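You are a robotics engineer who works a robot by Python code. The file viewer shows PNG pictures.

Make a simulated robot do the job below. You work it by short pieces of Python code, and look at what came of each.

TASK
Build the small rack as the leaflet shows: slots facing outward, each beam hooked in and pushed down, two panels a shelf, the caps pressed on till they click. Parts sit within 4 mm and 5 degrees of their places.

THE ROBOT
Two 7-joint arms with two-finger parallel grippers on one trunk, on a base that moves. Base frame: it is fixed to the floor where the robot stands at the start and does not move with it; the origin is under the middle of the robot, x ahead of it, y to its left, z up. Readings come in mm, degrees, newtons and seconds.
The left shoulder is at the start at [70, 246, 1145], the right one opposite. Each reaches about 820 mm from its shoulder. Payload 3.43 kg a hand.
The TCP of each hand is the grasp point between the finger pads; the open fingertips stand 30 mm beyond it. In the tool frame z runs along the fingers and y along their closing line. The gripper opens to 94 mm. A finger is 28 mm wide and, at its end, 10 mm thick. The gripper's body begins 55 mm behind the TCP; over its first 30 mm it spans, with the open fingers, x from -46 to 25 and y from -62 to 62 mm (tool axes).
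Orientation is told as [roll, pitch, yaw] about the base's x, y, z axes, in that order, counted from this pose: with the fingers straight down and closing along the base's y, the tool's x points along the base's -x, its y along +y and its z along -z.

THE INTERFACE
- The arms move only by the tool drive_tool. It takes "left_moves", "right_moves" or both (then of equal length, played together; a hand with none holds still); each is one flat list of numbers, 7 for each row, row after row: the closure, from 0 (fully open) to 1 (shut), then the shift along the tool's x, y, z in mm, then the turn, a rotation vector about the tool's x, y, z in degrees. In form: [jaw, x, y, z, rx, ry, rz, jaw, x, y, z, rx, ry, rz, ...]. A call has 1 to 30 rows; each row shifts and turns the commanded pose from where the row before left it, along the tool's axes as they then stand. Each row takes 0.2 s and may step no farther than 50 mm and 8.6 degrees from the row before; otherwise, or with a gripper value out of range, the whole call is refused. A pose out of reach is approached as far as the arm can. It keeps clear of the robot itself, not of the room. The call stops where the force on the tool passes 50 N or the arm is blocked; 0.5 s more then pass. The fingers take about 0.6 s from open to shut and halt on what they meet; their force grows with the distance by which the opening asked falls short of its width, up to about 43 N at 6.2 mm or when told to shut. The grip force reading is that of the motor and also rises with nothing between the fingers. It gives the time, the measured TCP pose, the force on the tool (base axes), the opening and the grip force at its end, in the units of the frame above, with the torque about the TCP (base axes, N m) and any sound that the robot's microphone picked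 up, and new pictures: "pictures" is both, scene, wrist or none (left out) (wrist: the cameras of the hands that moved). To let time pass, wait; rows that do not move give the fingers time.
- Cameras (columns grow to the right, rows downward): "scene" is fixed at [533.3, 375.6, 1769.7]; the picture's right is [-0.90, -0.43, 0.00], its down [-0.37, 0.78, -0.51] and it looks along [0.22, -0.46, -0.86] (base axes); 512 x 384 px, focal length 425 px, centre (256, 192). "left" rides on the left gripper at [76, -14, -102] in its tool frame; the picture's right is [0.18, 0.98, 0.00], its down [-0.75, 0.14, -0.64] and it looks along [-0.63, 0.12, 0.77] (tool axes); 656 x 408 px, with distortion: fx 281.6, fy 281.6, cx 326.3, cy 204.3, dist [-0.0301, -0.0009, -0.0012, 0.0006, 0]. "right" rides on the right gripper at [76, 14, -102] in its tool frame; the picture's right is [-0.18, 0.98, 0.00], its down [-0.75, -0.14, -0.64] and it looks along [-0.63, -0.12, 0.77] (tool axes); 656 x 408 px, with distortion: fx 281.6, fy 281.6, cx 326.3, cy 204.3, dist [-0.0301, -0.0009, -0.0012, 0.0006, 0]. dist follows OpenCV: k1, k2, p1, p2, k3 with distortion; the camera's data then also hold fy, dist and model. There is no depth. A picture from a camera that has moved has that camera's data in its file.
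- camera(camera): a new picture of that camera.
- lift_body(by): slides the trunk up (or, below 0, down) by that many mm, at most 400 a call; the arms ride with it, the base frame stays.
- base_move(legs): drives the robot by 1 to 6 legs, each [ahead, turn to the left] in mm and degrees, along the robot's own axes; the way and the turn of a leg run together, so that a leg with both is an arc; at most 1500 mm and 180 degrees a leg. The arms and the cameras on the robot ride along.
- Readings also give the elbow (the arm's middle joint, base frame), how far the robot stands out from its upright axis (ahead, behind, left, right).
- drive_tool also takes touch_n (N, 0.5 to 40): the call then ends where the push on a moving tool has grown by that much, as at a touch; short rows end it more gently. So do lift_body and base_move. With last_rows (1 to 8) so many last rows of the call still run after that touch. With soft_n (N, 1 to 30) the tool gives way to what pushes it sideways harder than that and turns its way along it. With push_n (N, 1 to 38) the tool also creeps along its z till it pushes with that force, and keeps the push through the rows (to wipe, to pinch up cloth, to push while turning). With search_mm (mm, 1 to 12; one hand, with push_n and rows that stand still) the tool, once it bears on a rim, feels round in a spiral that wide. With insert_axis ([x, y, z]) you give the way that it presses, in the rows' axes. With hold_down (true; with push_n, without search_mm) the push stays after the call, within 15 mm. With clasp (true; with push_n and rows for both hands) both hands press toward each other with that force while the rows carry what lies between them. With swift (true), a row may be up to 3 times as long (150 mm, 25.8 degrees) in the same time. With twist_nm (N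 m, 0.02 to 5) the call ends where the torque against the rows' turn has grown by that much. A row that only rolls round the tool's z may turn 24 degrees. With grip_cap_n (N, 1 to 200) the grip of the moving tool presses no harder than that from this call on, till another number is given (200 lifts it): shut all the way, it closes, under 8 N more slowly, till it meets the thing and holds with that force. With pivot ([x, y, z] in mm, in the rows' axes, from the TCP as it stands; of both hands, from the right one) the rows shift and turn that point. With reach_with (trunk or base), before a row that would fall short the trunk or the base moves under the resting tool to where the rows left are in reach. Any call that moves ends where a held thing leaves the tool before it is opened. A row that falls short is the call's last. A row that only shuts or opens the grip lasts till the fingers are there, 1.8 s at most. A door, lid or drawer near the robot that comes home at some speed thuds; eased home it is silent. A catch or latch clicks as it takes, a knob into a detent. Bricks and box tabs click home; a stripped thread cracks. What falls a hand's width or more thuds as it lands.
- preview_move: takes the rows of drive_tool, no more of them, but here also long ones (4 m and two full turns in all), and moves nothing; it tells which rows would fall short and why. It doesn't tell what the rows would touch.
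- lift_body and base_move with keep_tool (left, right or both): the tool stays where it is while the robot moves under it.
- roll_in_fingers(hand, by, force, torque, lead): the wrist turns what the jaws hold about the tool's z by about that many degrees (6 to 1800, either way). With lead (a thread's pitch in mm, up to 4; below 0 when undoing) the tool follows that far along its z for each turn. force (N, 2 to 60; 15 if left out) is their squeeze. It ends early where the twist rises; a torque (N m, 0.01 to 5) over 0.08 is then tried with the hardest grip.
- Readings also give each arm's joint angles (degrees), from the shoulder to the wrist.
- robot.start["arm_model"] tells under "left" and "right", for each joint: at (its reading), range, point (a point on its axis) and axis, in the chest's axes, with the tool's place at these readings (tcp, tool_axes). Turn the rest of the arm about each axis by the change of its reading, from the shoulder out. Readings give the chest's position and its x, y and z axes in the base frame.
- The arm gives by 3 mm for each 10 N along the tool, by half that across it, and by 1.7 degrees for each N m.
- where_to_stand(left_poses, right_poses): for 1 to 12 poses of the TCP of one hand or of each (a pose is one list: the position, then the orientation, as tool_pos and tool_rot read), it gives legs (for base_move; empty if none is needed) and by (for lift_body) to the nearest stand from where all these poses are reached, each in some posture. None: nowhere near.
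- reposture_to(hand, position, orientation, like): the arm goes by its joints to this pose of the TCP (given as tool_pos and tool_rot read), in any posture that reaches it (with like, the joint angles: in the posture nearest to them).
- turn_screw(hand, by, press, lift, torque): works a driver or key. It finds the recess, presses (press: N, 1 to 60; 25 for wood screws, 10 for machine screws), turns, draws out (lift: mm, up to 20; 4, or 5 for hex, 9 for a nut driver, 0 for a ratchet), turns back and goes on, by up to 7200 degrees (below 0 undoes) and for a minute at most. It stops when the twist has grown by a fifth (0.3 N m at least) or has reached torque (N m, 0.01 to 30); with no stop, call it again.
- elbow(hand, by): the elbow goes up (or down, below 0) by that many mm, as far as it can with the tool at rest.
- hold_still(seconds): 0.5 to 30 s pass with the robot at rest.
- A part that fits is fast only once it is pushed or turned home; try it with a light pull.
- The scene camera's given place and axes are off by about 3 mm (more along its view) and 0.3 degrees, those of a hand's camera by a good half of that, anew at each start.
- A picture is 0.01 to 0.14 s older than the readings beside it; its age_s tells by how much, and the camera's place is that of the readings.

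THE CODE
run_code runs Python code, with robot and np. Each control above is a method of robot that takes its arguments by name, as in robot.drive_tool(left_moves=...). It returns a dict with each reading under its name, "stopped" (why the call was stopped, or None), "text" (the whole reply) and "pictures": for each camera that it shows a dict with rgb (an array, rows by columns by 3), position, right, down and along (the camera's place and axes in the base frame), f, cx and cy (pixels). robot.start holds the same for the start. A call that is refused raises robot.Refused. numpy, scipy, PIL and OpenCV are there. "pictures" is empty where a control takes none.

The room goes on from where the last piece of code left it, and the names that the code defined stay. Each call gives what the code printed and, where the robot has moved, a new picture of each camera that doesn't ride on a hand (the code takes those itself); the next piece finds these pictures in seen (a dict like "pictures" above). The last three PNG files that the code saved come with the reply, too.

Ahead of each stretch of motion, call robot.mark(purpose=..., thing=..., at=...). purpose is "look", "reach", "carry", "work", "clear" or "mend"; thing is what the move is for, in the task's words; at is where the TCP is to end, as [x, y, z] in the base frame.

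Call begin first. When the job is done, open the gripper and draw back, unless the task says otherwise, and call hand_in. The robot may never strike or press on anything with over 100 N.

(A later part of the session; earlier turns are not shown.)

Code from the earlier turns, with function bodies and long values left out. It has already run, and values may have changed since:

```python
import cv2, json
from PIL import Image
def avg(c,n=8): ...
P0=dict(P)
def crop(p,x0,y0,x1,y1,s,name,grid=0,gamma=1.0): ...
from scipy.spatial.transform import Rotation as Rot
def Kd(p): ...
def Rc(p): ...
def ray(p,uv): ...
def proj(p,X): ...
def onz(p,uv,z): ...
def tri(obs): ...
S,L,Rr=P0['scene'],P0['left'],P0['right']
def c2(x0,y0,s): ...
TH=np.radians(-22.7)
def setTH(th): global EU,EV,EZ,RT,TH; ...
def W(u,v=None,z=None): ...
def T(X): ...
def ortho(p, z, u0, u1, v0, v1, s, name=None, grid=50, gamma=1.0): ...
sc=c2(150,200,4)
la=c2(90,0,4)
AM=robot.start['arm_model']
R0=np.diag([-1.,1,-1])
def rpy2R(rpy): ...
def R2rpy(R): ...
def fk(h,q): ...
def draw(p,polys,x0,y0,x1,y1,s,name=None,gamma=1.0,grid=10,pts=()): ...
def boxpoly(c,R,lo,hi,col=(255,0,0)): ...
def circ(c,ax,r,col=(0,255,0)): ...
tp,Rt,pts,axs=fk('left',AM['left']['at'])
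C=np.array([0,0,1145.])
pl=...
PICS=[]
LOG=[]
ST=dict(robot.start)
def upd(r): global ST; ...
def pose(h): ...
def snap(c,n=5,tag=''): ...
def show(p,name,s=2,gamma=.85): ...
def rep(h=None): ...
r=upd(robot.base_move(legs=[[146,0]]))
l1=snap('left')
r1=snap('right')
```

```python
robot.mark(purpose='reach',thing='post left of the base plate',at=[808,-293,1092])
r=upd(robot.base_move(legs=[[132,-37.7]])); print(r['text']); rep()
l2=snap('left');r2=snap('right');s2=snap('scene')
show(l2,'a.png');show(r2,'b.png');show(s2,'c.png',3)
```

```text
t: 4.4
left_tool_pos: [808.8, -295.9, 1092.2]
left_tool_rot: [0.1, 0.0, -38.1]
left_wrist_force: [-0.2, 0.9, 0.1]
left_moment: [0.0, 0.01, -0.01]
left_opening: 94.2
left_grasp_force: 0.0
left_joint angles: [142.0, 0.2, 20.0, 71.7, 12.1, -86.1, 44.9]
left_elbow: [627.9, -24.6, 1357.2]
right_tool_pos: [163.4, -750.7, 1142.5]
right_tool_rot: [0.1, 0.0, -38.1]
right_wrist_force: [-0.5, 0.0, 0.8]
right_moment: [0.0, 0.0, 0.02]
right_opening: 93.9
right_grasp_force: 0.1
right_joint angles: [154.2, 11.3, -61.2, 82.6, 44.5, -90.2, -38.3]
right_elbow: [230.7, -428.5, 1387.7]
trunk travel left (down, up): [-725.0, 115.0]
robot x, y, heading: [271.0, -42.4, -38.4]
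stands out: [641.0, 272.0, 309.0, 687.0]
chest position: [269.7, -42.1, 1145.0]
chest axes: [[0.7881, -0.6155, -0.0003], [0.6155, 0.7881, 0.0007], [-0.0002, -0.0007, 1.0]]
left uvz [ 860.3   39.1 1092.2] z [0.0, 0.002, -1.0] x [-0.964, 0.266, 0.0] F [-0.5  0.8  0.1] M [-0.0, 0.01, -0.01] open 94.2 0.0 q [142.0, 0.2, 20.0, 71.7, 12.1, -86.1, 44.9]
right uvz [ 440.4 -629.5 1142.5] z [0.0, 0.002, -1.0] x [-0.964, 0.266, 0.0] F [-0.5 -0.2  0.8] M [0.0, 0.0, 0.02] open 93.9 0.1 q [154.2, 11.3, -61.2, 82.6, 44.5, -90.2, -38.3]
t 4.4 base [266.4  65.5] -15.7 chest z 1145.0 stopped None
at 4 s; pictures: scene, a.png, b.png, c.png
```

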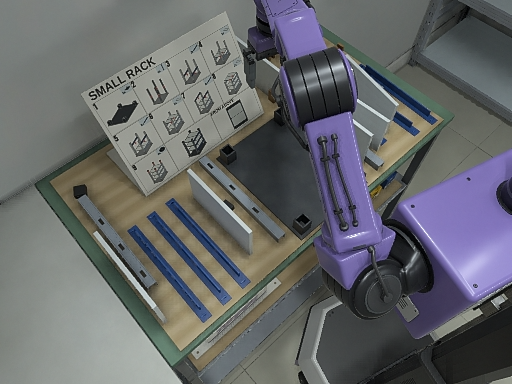

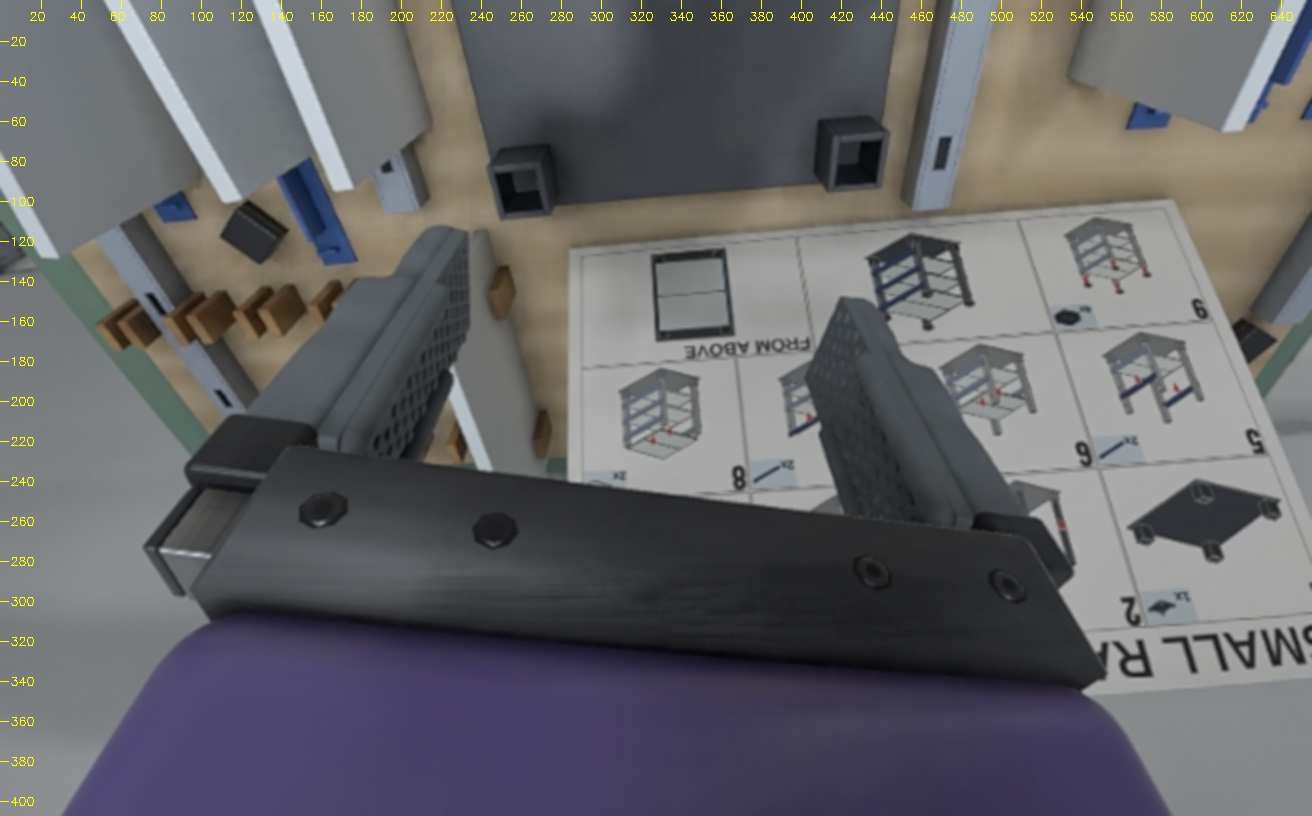

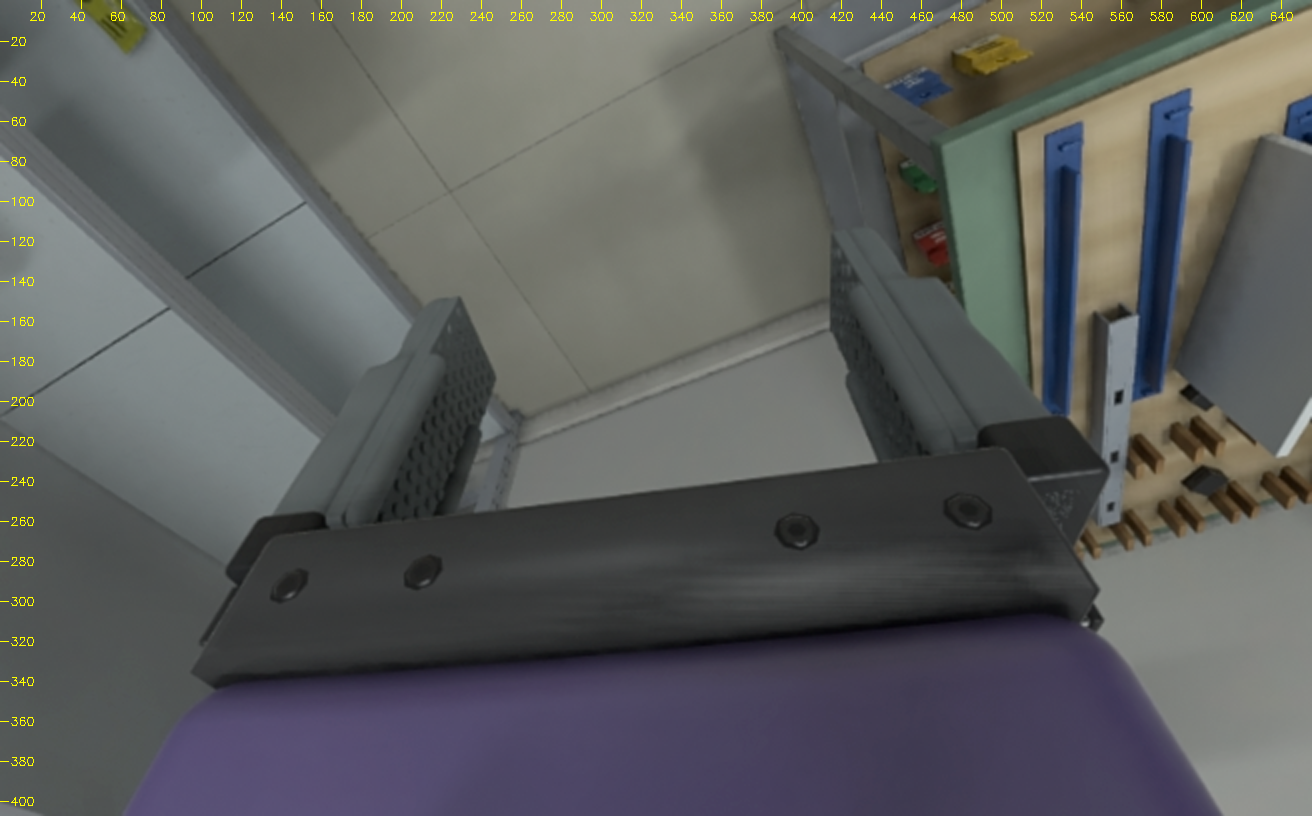

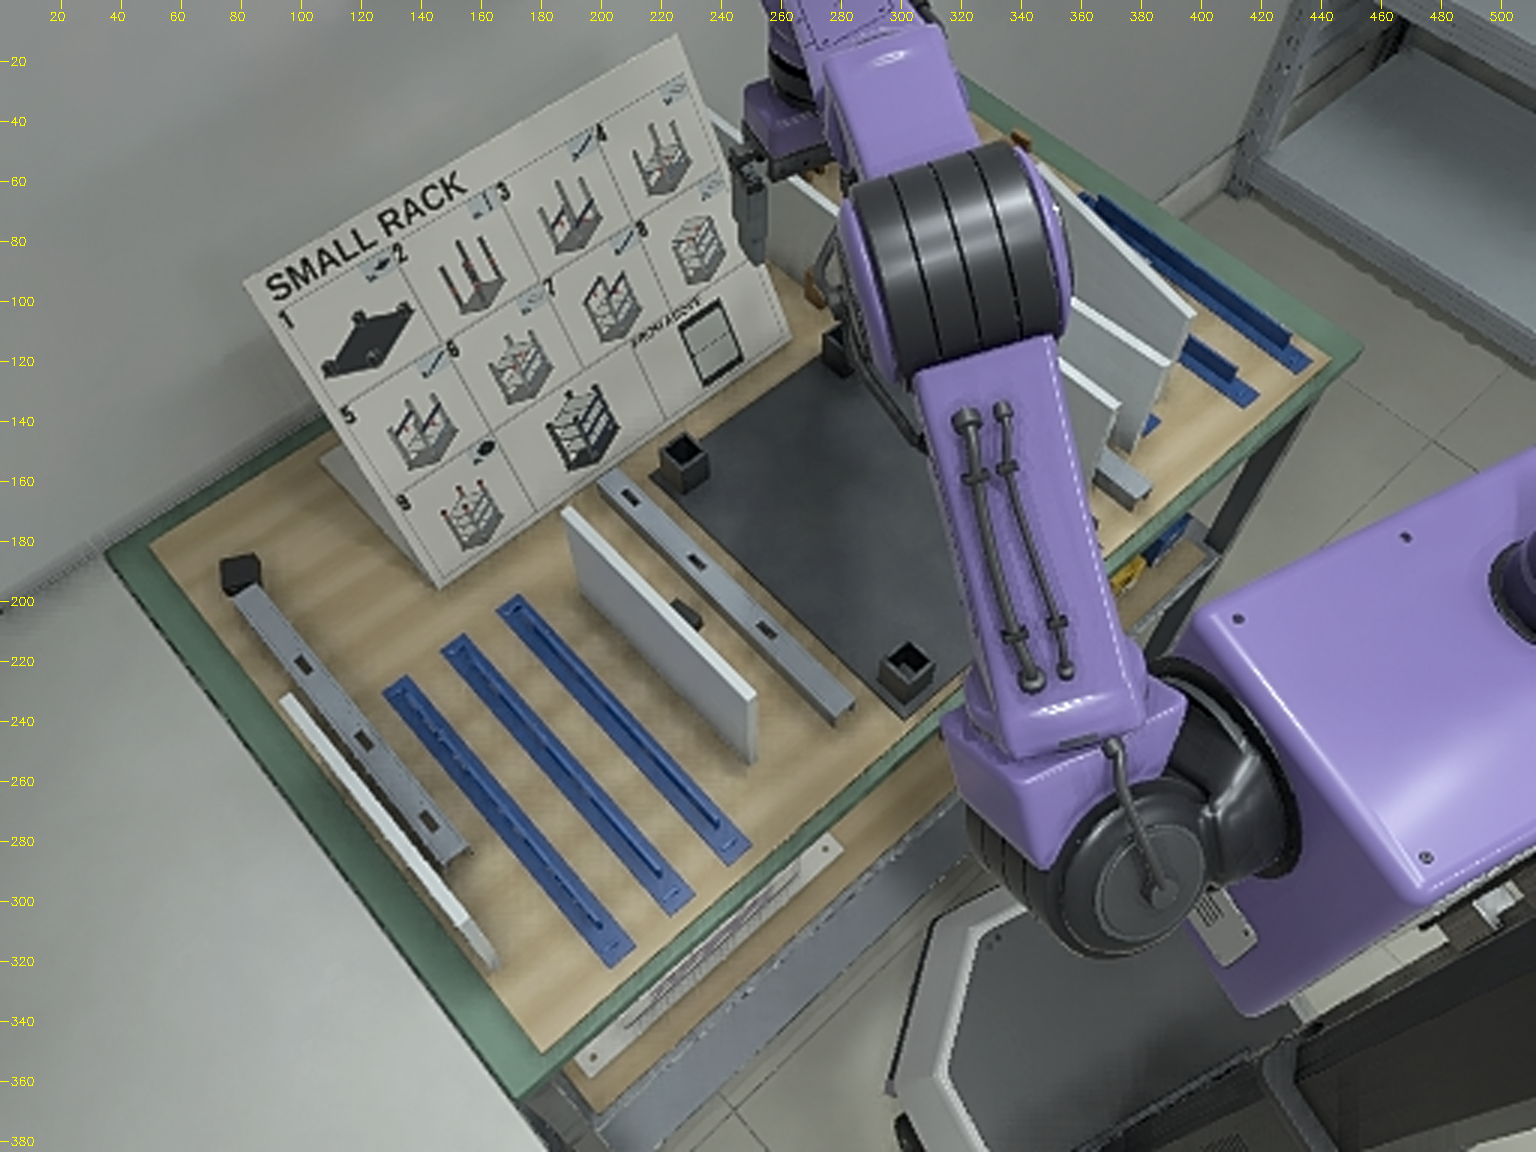

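```python
a=l2['rgb'][::-1,::-1]
crop(a,656-600,408-260,656-280,408-95,5,'a.png',0)
im1=draw(l2,[],235,60,295,120,12,gamma=.55); im2=draw(l2,[],395,45,455,105,12,gamma=.55)
im3=draw(l2,[],95,85,155,145,12,gamma=.55); im4=draw(l2,[],145,75,205,135,12,gamma=.7)
Image.fromarray(np.vstack([np.hstack([im1,im2]),np.hstack([im3,im4])])).save('b.png')
im1=draw(r2,[],510,50,560,100,14,gamma=.7); im2=draw(r2,[],560,35,610,85,14,gamma=.7)
im3=draw(r2,[],535,140,585,190,14,gamma=.7); im4=draw(l1,[],320,20,370,70,14,gamma=.7)
Image.fromarray(np.vstack([np.hstack([im1,im2]),np.hstack([im3,im4])])).save('c.png')
```

```text
at 4 s; pictures: a.png, b.png, c.png
```

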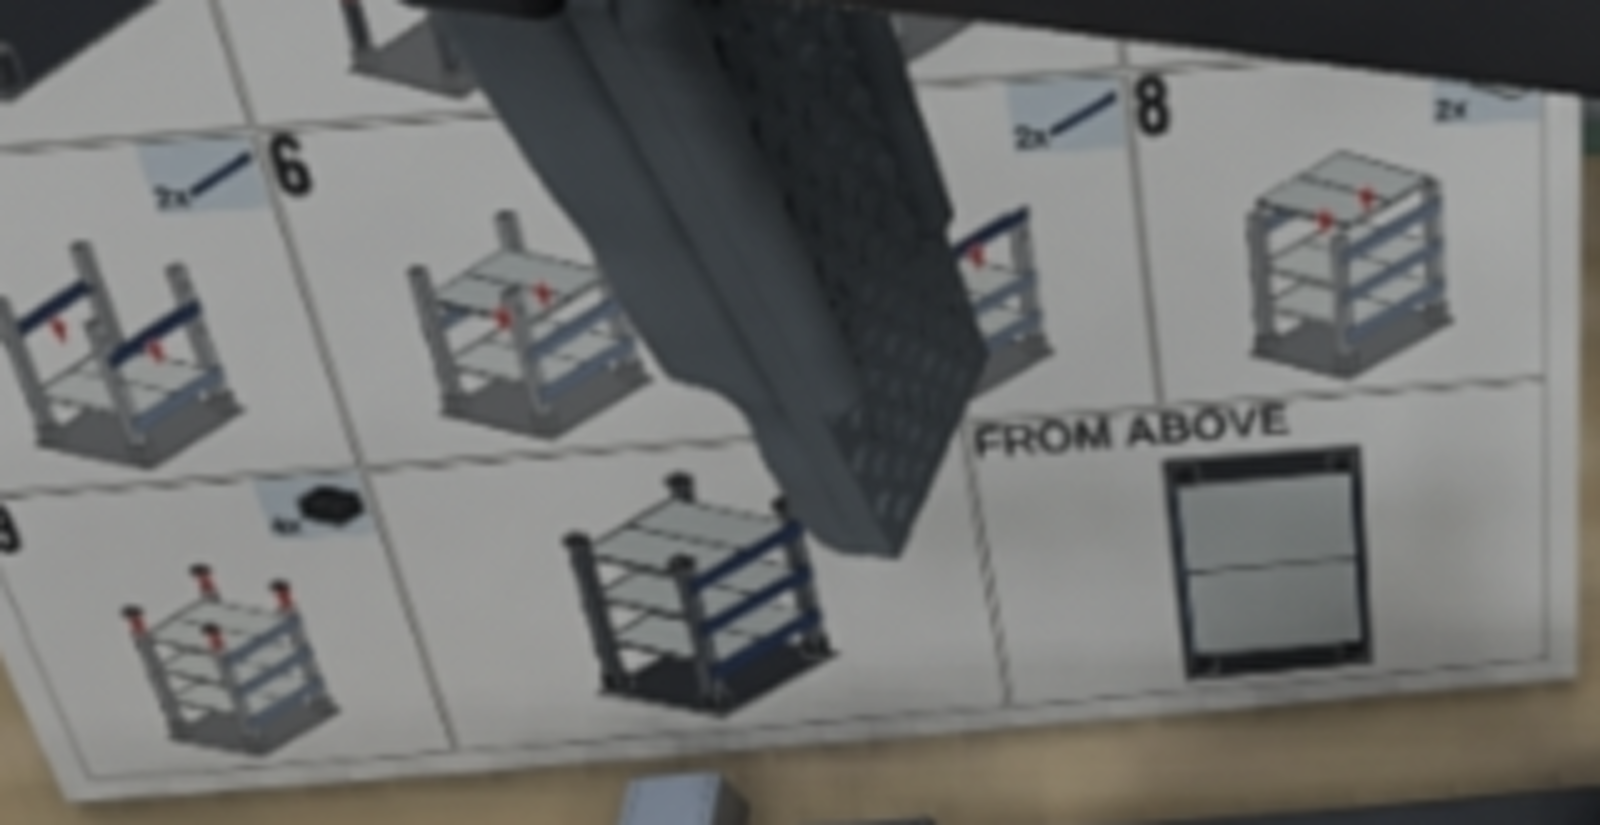

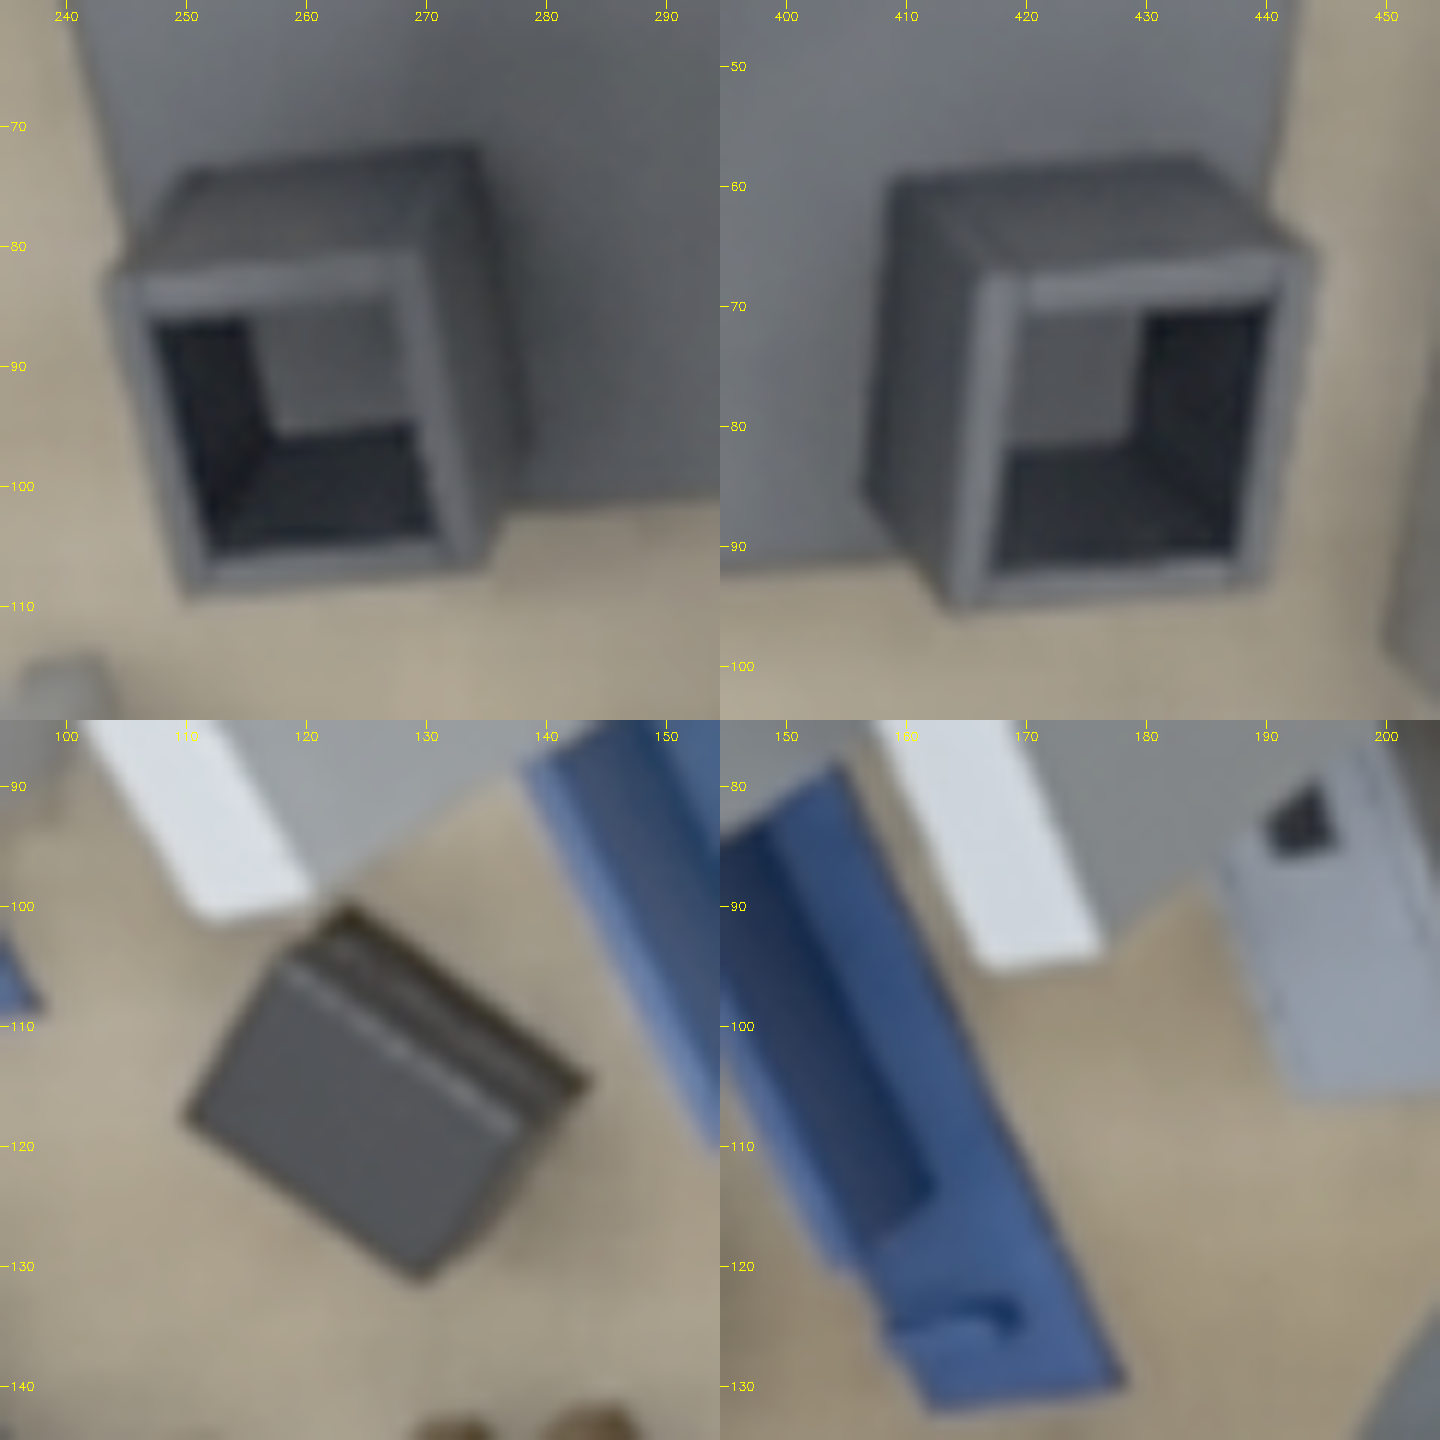

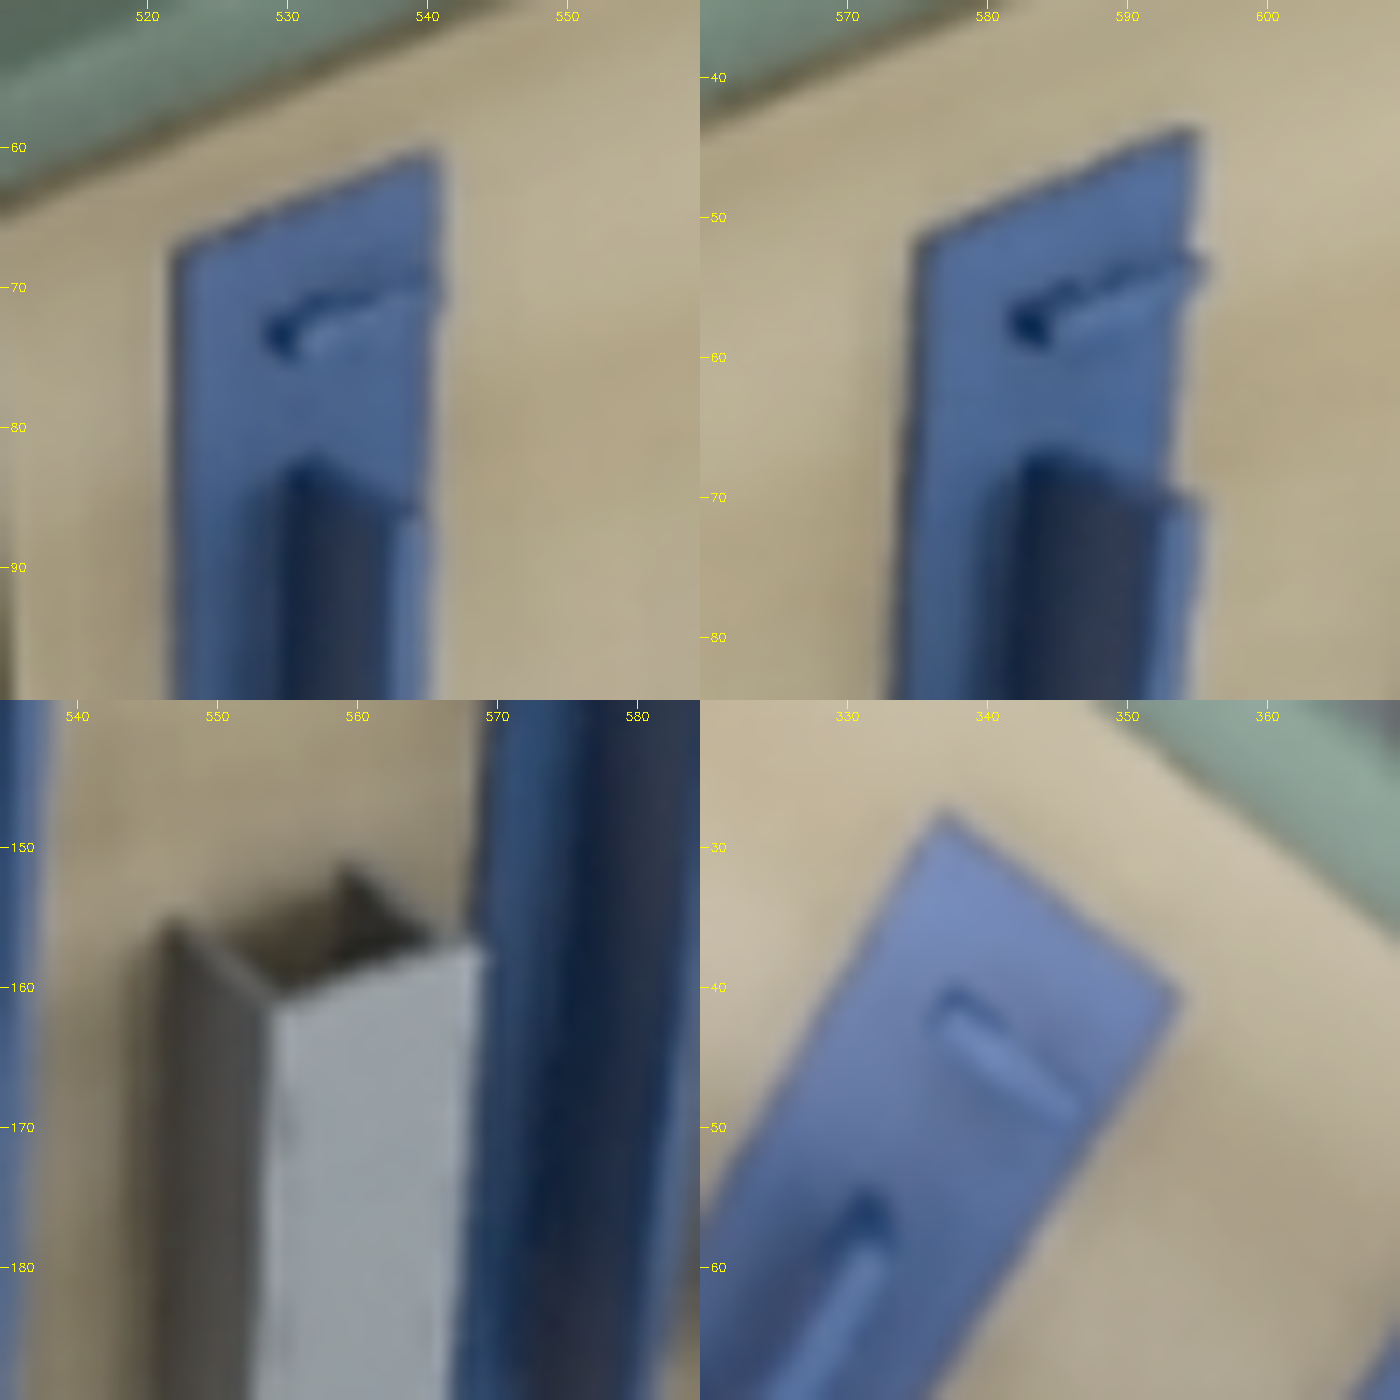

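```python
src=r'''
from scipy.ndimage import map_coordinates, gaussian_filter
def rect(x0,x1,y0,y1,z): return [((x0,y0,z),(x1,y0,z)),((x1,y0,z),(x1,y1,z)),((x1,y1,z),(x0,y1,z)),((x0,y1,z),(x0,y0,z))]
def vert(x0,x1,y0,y1,z0,z1): return [((x,y,z0),(x,y,z1)) for x in (x0,x1) for y in (y0,y1)]
def boxe(x0,x1,y0,y1,z0,z1): return rect(x0,x1,y0,y1,z0)+rect(x0,x1,y0,y1,z1)+vert(x0,x1,y0,y1,z0,z1)
def shape(kind,D):
    E=[];B=[]
    if kind=='base':
        a,b,t=D['bL']/2,D['bW']/2,D['bT']
        E+=rect(-a,a,-b,b,t)+rect(-a,a,-b,b,0);B.append((-a,a,-b,b,0,t))
        for sx in(-1,1):
            for sy in(-1,1):
                x,y=sx*D['sU']/2,sy*D['sV']/2;p,q,h,w=D['sA']/2,D['sB']/2,D['sH'],D['sW']
                E+=boxe(x-p,x+p,y-q,y+q,t,h)+rect(x-p+w,x+p-w,y-q+w,y+q-w,h)+rect(x-p+w,x+p-w,y-q+w,y+q-w,t)
                B+=[(x-p,x-p+w,y-q,y+q,t,h),(x+p-w,x+p,y-q,y+q,t,h),(x-p,x+p,y-q,y-q+w,t,h),(x-p,x+p,y+q-w,y+q,t,h)]
    if kind=='post':  # x from bottom(0) to top, z=0 open side, z=pD slot face
        Lp,w,d=D['pL'],D['pW']/2,D['pD']
        E+=rect(0,Lp,-w,w,d)+[((0,y,0),(Lp,y,0)) for y in(-w,w)]+vert(0,Lp,-w,w,0,d);B.append((0,Lp,-w,w,0,d))
        for i in range(3):
            x=D['s0']+i*D['sP'];E+=rect(x-D['slL']/2,x+D['slL']/2,-D['slW']/2,D['slW']/2,d)
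    if kind=='beam':  # x along, y = down when built, z = inward
        a,w,t=D['mL']/2,D['mW']/2,D['mT']
        E+=rect(-a,a,-w,w,t)+rect(-a,a,-w,w,0);B.append((-a,a,-w,w,0,t))
        l=D['lL']/2;y0,y1=D['lY']-D['lT']/2,D['lY']+D['lT']/2
        E+=boxe(-l,l,y0,y1,t,D['lH']);B.append((-l,l,y0,y1,t,D['lH']))
    if kind=='panel':
        b=(-D['nL']/2,D['nL']/2,-D['nT']/2,D['nT']/2,0,D['nH']);E+=boxe(*b);B.append(b)
    if kind=='cap':
        b=(-D['cA']/2,D['cA']/2,-D['cB']/2,D['cB']/2,0,D['cH']);E+=boxe(*b);B.append(b)
    return np.array(E,float),np.array(B,float)
def opose(o,D):
    # returns world R,t
    n=o['name']
    if o.get('free'):
        R=Rot.from_rotvec(np.radians([D[n+'.ru'],D[n+'.rv'],D[n+'.rz']])).as_matrix()@o['R0']
        return RT@R, RT@np.array([D[n+'.u'],D[n+'.v'],D[n+'.z']])
    a=np.radians(D[n+'.a']);c,s=np.cos(a),np.sin(a)
    return RT@np.array([[c,-s,0],[s,c,0],[0,0,1.]]), RT@np.array([D[n+'.u'],D[n+'.v'],D['zt']])
def cam(p,D=None):
    D=DD if D is None else D
    c=p['cam'];R=Rc(p);g=lambda k:D.get(k,0.)
    dt=np.array([g(c+'.tx'),g(c+'.ty'),g(c+'.tz')]);dr=np.radians([g(c+'.rx'),g(c+'.ry'),g(c+'.rz')])
    k='p%d'%p['id'];et=np.array([g(k+'.x'),g(k+'.y'),g(k+'.z')]);er=np.radians([g(k+'.rx'),g(k+'.ry'),g(k+'.rz')])
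    pos=np.array(p['position'])+R.T@dt+et
    R2=Rot.from_rotvec(er).as_matrix()@R.T@Rot.from_rotvec(dr).as_matrix()
    q=dict(p);q['position']=pos;q['right'],q['down'],q['along']=R2[:,0],R2[:,1],R2[:,2]
    if c=='scene': q['cx']=p['cx']-.5;q['cy']=p['cy']-.5
    else: q['cx']=p['cx']+g('dc');q['cy']=p['cy']+g('dc')
    return q
def gripboxes(p):
    h=p['cam'];out=[]
    for h in('left','right'):
        st=p['st'];R=rpy2R(st[h+'_tool_rot']);t=np.array(st[h+'_tool_pos']);w=st[h+'_opening']/2
        B=[(-17,17,w-2,w+14,-5,33),(-17,17,-w-14,-w+2,-5,33),(-18,18,w-2,w+20,-85,-5),(-18,18,-w-20,-w+2,-85,-5),(-27,27,-49,49,-125,-53),(-48,0,-22,22,-120,-60)]
        if h!=p['cam']: B+=[(-48,48,-48,48,-240,-120),(25,100,-40,40,-135,-75)]
        out.append((R,t,np.array(B,float)))
    return out
def occluded(o,X,blist):
    occ=np.zeros(len(X),bool)
    for R,t,B in blist:
        oo=R.T@(o-t);d=(X-t)@R-oo;n=np.linalg.norm(d,axis=1)
        d=np.where(np.abs(d)<1e-9,1e-9,d)
        for b in B:
            lo=b[0::2]+.05;hi=b[1::2]-.05
            t0=(lo-oo)/d;t1=(hi-oo)/d
            tn=np.minimum(t0,t1).max(1);tf=np.maximum(t0,t1).min(1)
            occ|=(tn<tf)&(tf>0)&(tn<1-.3/n)
    return occ
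def armocc(p,o,X):
    st=p['st'];occ=np.zeros(len(X),bool);C=np.array(st['chest position']);A=np.array(st['chest axes'])
    hd=np.radians(st['robot x, y, heading'][2]);Rz=Rot.from_rotvec([0,0,hd]).as_matrix()
    for h in('left','right'):
        _,_,pts,_=fk(h,st[h+'_joint angles']);pts=pts@Rz.T+C
        for a,b,r in((1,3,75),(3,5,58)):
            if h==p['cam'] and a==3: continue
            for s in np.linspace(0,1,10):
                c=pts[a]*(1-s)+pts[b]*s;d=X-o;n=np.linalg.norm(d,axis=1);dd=d/n[:,None];k=dd@(c-o)
                occ|=(k>0)&(k<n)&(np.linalg.norm(c-o-k[:,None]*dd,axis=1)<r)
    return occ
def samples(p,objs,D,step=2.5,use=None,minsep=2.2):
    q=cam(p,D);o=q['position'];bl=gripboxes(p);geo=[]
    for ob in objs:
        E,B=shape(ob['kind'],D);R,t=opose(ob,D);bl.append((R,t,B));geo.append((E,R,t))
    H,Wd=p['rgb'].shape[:2];rows=[];Xs=[];Ts=[]
    for oi,(E,R,t) in enumerate(geo):
        Ew=E@R.T+t
        for ei,e in enumerate(Ew):
            dist=np.linalg.norm(e.mean(0)-o);Ln=np.linalg.norm(e[1]-e[0])
            uv=proj(q,e)
            n=int(np.linalg.norm(uv[1]-uv[0])/step) if uv.min()>-9e3 else 60
            n=min(n,150)
            if n<2: continue
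            for s in (np.arange(n)+.5)/n:
                if min(s,1-s)*n*step<1.6: continue
                rows.append((oi,ei,s));Xs.append(e[0]*(1-s)+e[1]*s);Ts.append((e[1]-e[0])/Ln)
    if not rows: return None
    rows=np.array(rows);X=np.array(Xs);Tn=np.array(Ts);uv=proj(q,X)
    ok=(uv[:,0]>4)&(uv[:,0]<Wd-5)&(uv[:,1]>4)&(uv[:,1]<H-5)
    rows,X,Tn,uv=rows[ok],X[ok],Tn[ok],uv[ok]
    if len(X)==0: return None
    ok=~occluded(o,X,bl)&~armocc(p,o,X)
    rows,X,Tn,uv=rows[ok],X[ok],Tn[ok],uv[ok]
    if len(X)==0: return None
    tg=proj(q,X+Tn*.5)-uv;tg/=np.linalg.norm(tg,axis=1)[:,None]+1e-12;nr=np.stack([-tg[:,1],tg[:,0]],1)
    from scipy.spatial import cKDTree
    sep=np.full(len(X),9.);pr=cKDTree(uv).query_pairs(7,output_type='ndarray')
    if len(pr):
        i,j=pr[:,0],pr[:,1];m=((rows[i,0]!=rows[j,0])|(rows[i,1]!=rows[j,1]))&(np.abs((tg[i]*tg[j]).sum(1))>.85)&(np.abs(((uv[i]-uv[j])*tg[i]).sum(1))<step*.8)
        i,j=i[m],j[m];dn=np.abs(((uv[i]-uv[j])*nr[i]).sum(1));np.minimum.at(sep,i,dn);np.minimum.at(sep,j,dn)
    ok=(sep>minsep)|(sep<.9)
    if use is not None: ok&=np.array([objs[int(k)]['name'] in use for k in rows[:,0]])
    return dict(rows=rows[ok],uv=uv[ok],nr=nr[ok],tg=tg[ok],sep=sep[ok],alluv=uv)
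def measure(p,sm,rng,thr=3.):
    if 'lin' not in p: p['lin']=p['rgb'].astype(np.float32)
    im=p['lin'];ds=np.arange(-rng-1,rng+1.01,.25)
    prof=0
    for a in(-1,0,1):
        Q=sm['uv'][:,None,:]+ds[None,:,None]*sm['nr'][:,None,:]+a*sm['tg'][:,None,:]
        prof=prof+cv2.remap(im,Q[...,0].astype(np.float32),Q[...,1].astype(np.float32),cv2.INTER_CUBIC)/3
    g=np.linalg.norm(prof[:,4:]-prof[:,:-4],axis=2)/np.sqrt(3);dc=ds[2:-2]
    lim=np.where(sm['sep']<.9,rng,np.minimum(rng,sm['sep']*.5))
    ism=np.zeros_like(g,bool);ism[:,1:-1]=(g[:,1:-1]>=g[:,:-2])&(g[:,1:-1]>g[:,2:])
    sc=g*ism*(np.abs(dc)[None]<=lim[:,None])*np.exp(-.5*(dc/(rng*.9))**2)[None]
    k=np.clip(sc.argmax(1),1,len(dc)-2);i=np.arange(len(k))
    a,b,c=g[i,k-1],g[i,k],g[i,k+1];off=dc[k]+.25*np.clip(.5*(a-c)/np.minimum(a-2*b+c,-1e-6),-1,1)
    ok=(sc[i,k]>0)&(b>thr)
    w=np.minimum(b/12,1)*np.where(sm['sep']<.9,.6,1)*np.where((sm['sep']>.9)&(sm['sep']<3.5),.6,1)
    return dict(rows=sm['rows'][ok],pt=(sm['uv']+off[:,None]*sm['nr'])[ok],nr=sm['nr'][ok],w=w[ok],off=off[ok])
def fit(views,free,D,prior,rngs=(3,2,1.5),use=None,sig=.6,verbose=True):
    # views: list of (pic,objs); free: keys; prior: key->(mean,sigma)
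    D=dict(D)
    for k in free: D.setdefault(k,0.)
    for rng in rngs:
        M=[]
        for p,objs in views:
            sm=samples(p,objs,D,use=use)
            if sm is None or len(sm['uv'])==0: continue
            m=measure(p,sm,rng)
            if len(m['w'])==0: continue
            m['oi']=m['rows'][:,0].astype(int);m['ei']=m['rows'][:,1].astype(int);m['s']=m['rows'][:,2:3]
            key=m['oi']*1000+m['ei'];u,inv,cn=np.unique(key,return_inverse=True,return_counts=True)
            m['w']=m['w']/np.sqrt(np.maximum(cn[inv]/6,1))
            M.append((p,objs,m))
        def world(Dx,objs,m,cache):
            X=np.zeros((len(m['oi']),3))
            for oi in np.unique(m['oi']):
                ob=objs[oi]
                if ob['name'] not in cache:
                    if ob['kind'] not in cache: cache[ob['kind']]=shape(ob['kind'],Dx)[0]
                    R,t=opose(ob,Dx);cache[ob['name']]=cache[ob['kind']]@R.T+t
                k=m['oi']==oi;e=cache[ob['name']][m['ei'][k]];X[k]=e[:,0]*(1-m['s'][k])+e[:,1]*m['s'][k]
            return X
        def res(Dx,only=None,base=None):
            out=[];cache={}
            for n,(p,objs,m) in enumerate(M):
                if only is not None and not only(p,objs): out.append(base[n]);continue
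                out.append(((proj(cam(p,Dx),world(Dx,objs,m,cache))-m['pt'])*m['nr']).sum(1))
            return out
        w0=np.concatenate([m['w'] for _,_,m in M])
        for it in range(3):
            b=res(D);r=np.concatenate(b);J=np.zeros((len(r),len(free)))
            for j,k in enumerate(free):
                pre=k.split('.')[0]
                if '.' not in k: only=None
                elif pre in('scene','left','right'): only=lambda p,o:p['cam']==pre
                elif pre[0]=='p' and pre[1:].isdigit(): only=lambda p,o:p['id']==int(pre[1:])
                else: only=lambda p,o:any(x['name']==pre for x in o)
                D2=dict(D);D2[k]+=.01;J[:,j]=(np.concatenate(res(D2,only,b))-r)/.01
            for inner in range(4):
                rr=r if inner==0 else r+J@dx
                w=w0/sig/np.sqrt(1+(rr/(.35*max(1,rng/1.5)))**2)
                pm=np.array([prior.get(k,(D[k],30))[0]-D[k] for k in free]);ps=np.array([prior.get(k,(0,30))[1] for k in free])
                A=(J*w[:,None]).T@(J*w[:,None])+np.diag(1/ps**2);g=-(J*w[:,None]).T@(r*w)+pm/ps**2
                dx=np.linalg.solve(A,g)
            for j,k in enumerate(free): D[k]+=dx[j]
            if np.abs(dx).max()<.03: break
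        b=res(D)
        if verbose: print('rng',rng,'n',len(r),'med',[ (p['id'],len(x),round(float(np.median(np.abs(x))),2)) for (p,_,_),x in zip(M,b)])
    sd=dict(zip(free,np.sqrt(np.diag(np.linalg.inv(A)))))
    return D,sd
def overlay(p,objs,D,box=None,s=2,name=None,gamma=.8):
    H,Wd=p['rgb'].shape[:2];box=box or (0,0,Wd,H)
    a=draw(p,[],*box,s,gamma=gamma,grid=10 if s>3 else 20);sm=samples(p,objs,D,step=max(.7,5/s))
    if sm is not None:
        for u in sm['alluv']:
            q=(u-box[:2]+.5)*s-.5;x,y=int(round(q[0])),int(round(q[1]))
            if 0<=x<a.shape[1]-1 and 0<=y<a.shape[0]-1: a[y:y+(2 if s>3 else 1),x:x+(2 if s>3 else 1)]=(255,0,0)
    if name: Image.fromarray(a).save(name)
    return a
def camprior(views):
    pr={}
    for c in set(p['cam'] for p,_ in views):
        f=1 if c=='scene' else .6
        for k,s in(('tx',2.5),('ty',2.5),('tz',4),('rx',.25),('ry',.25),('rz',.25)): pr[c+'.'+k]=(0,s*f)
    for p,_ in views:
        if p['cam']!='scene':
            for k,s in(('x',.7),('y',.7),('z',.7),('rx',.07),('ry',.07),('rz',.07)): pr['p%d.%s'%(p['id'],k)]=(0,s)
    return pr
def pk(D,sd,keys): print(', '.join('%s %.2f(%.2f)'%(k,D[k],sd.get(k,0)) for k in keys))
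'''
exec(src)
DD=dict(zt=802,bL=334,bW=250,bT=3,sU=285,sV=200,sA=33,sB=30,sH=45,sW=3.5,pL=325,pW=24,pD=21,s0=106,sP=92,slL=19,slW=8,mL=306,mW=26,mT=2,lL=252,lY=0,lT=3,lH=22,nL=221,nT=10,nH=127,cA=31,cB=27,cH=14,dc=0.)
OB={}
def add(n,kind,u,v,a):
    OB[n]=dict(name=n,kind=kind);DD[n+'.u']=u;DD[n+'.v']=v;DD[n+'.a']=a
add('B','base',762,53,0)
add('A_','post',628,209,0);add('B_','post',1068,522,180);add('C_','post',600,-125,0);add('D_','post',777,-338,0)
add('m1','beam',752,355,0);add('m2','beam',752,414,0);add('m3','beam',752,473,0);add('m4','beam',800,-203,180);add('m5','beam',756,-301,0);add('m6','beam',747,-380,-2)
add('n1','panel',765,548,0);add('n2','panel',760,299,0);add('n3','panel',757,-101,0);add('n4','panel',757,-162,4);add('n5','panel',775,-247,-10);add('n6','panel',1050,-84,0)
al=list(OB.values())
for p,n in((l2,'a.png'),(r1,'b.png'),(l1,'c.png')): overlay(p,al,DD,name=n)
```

```text
at 4 s; pictures: a.png, b.png, c.png
```

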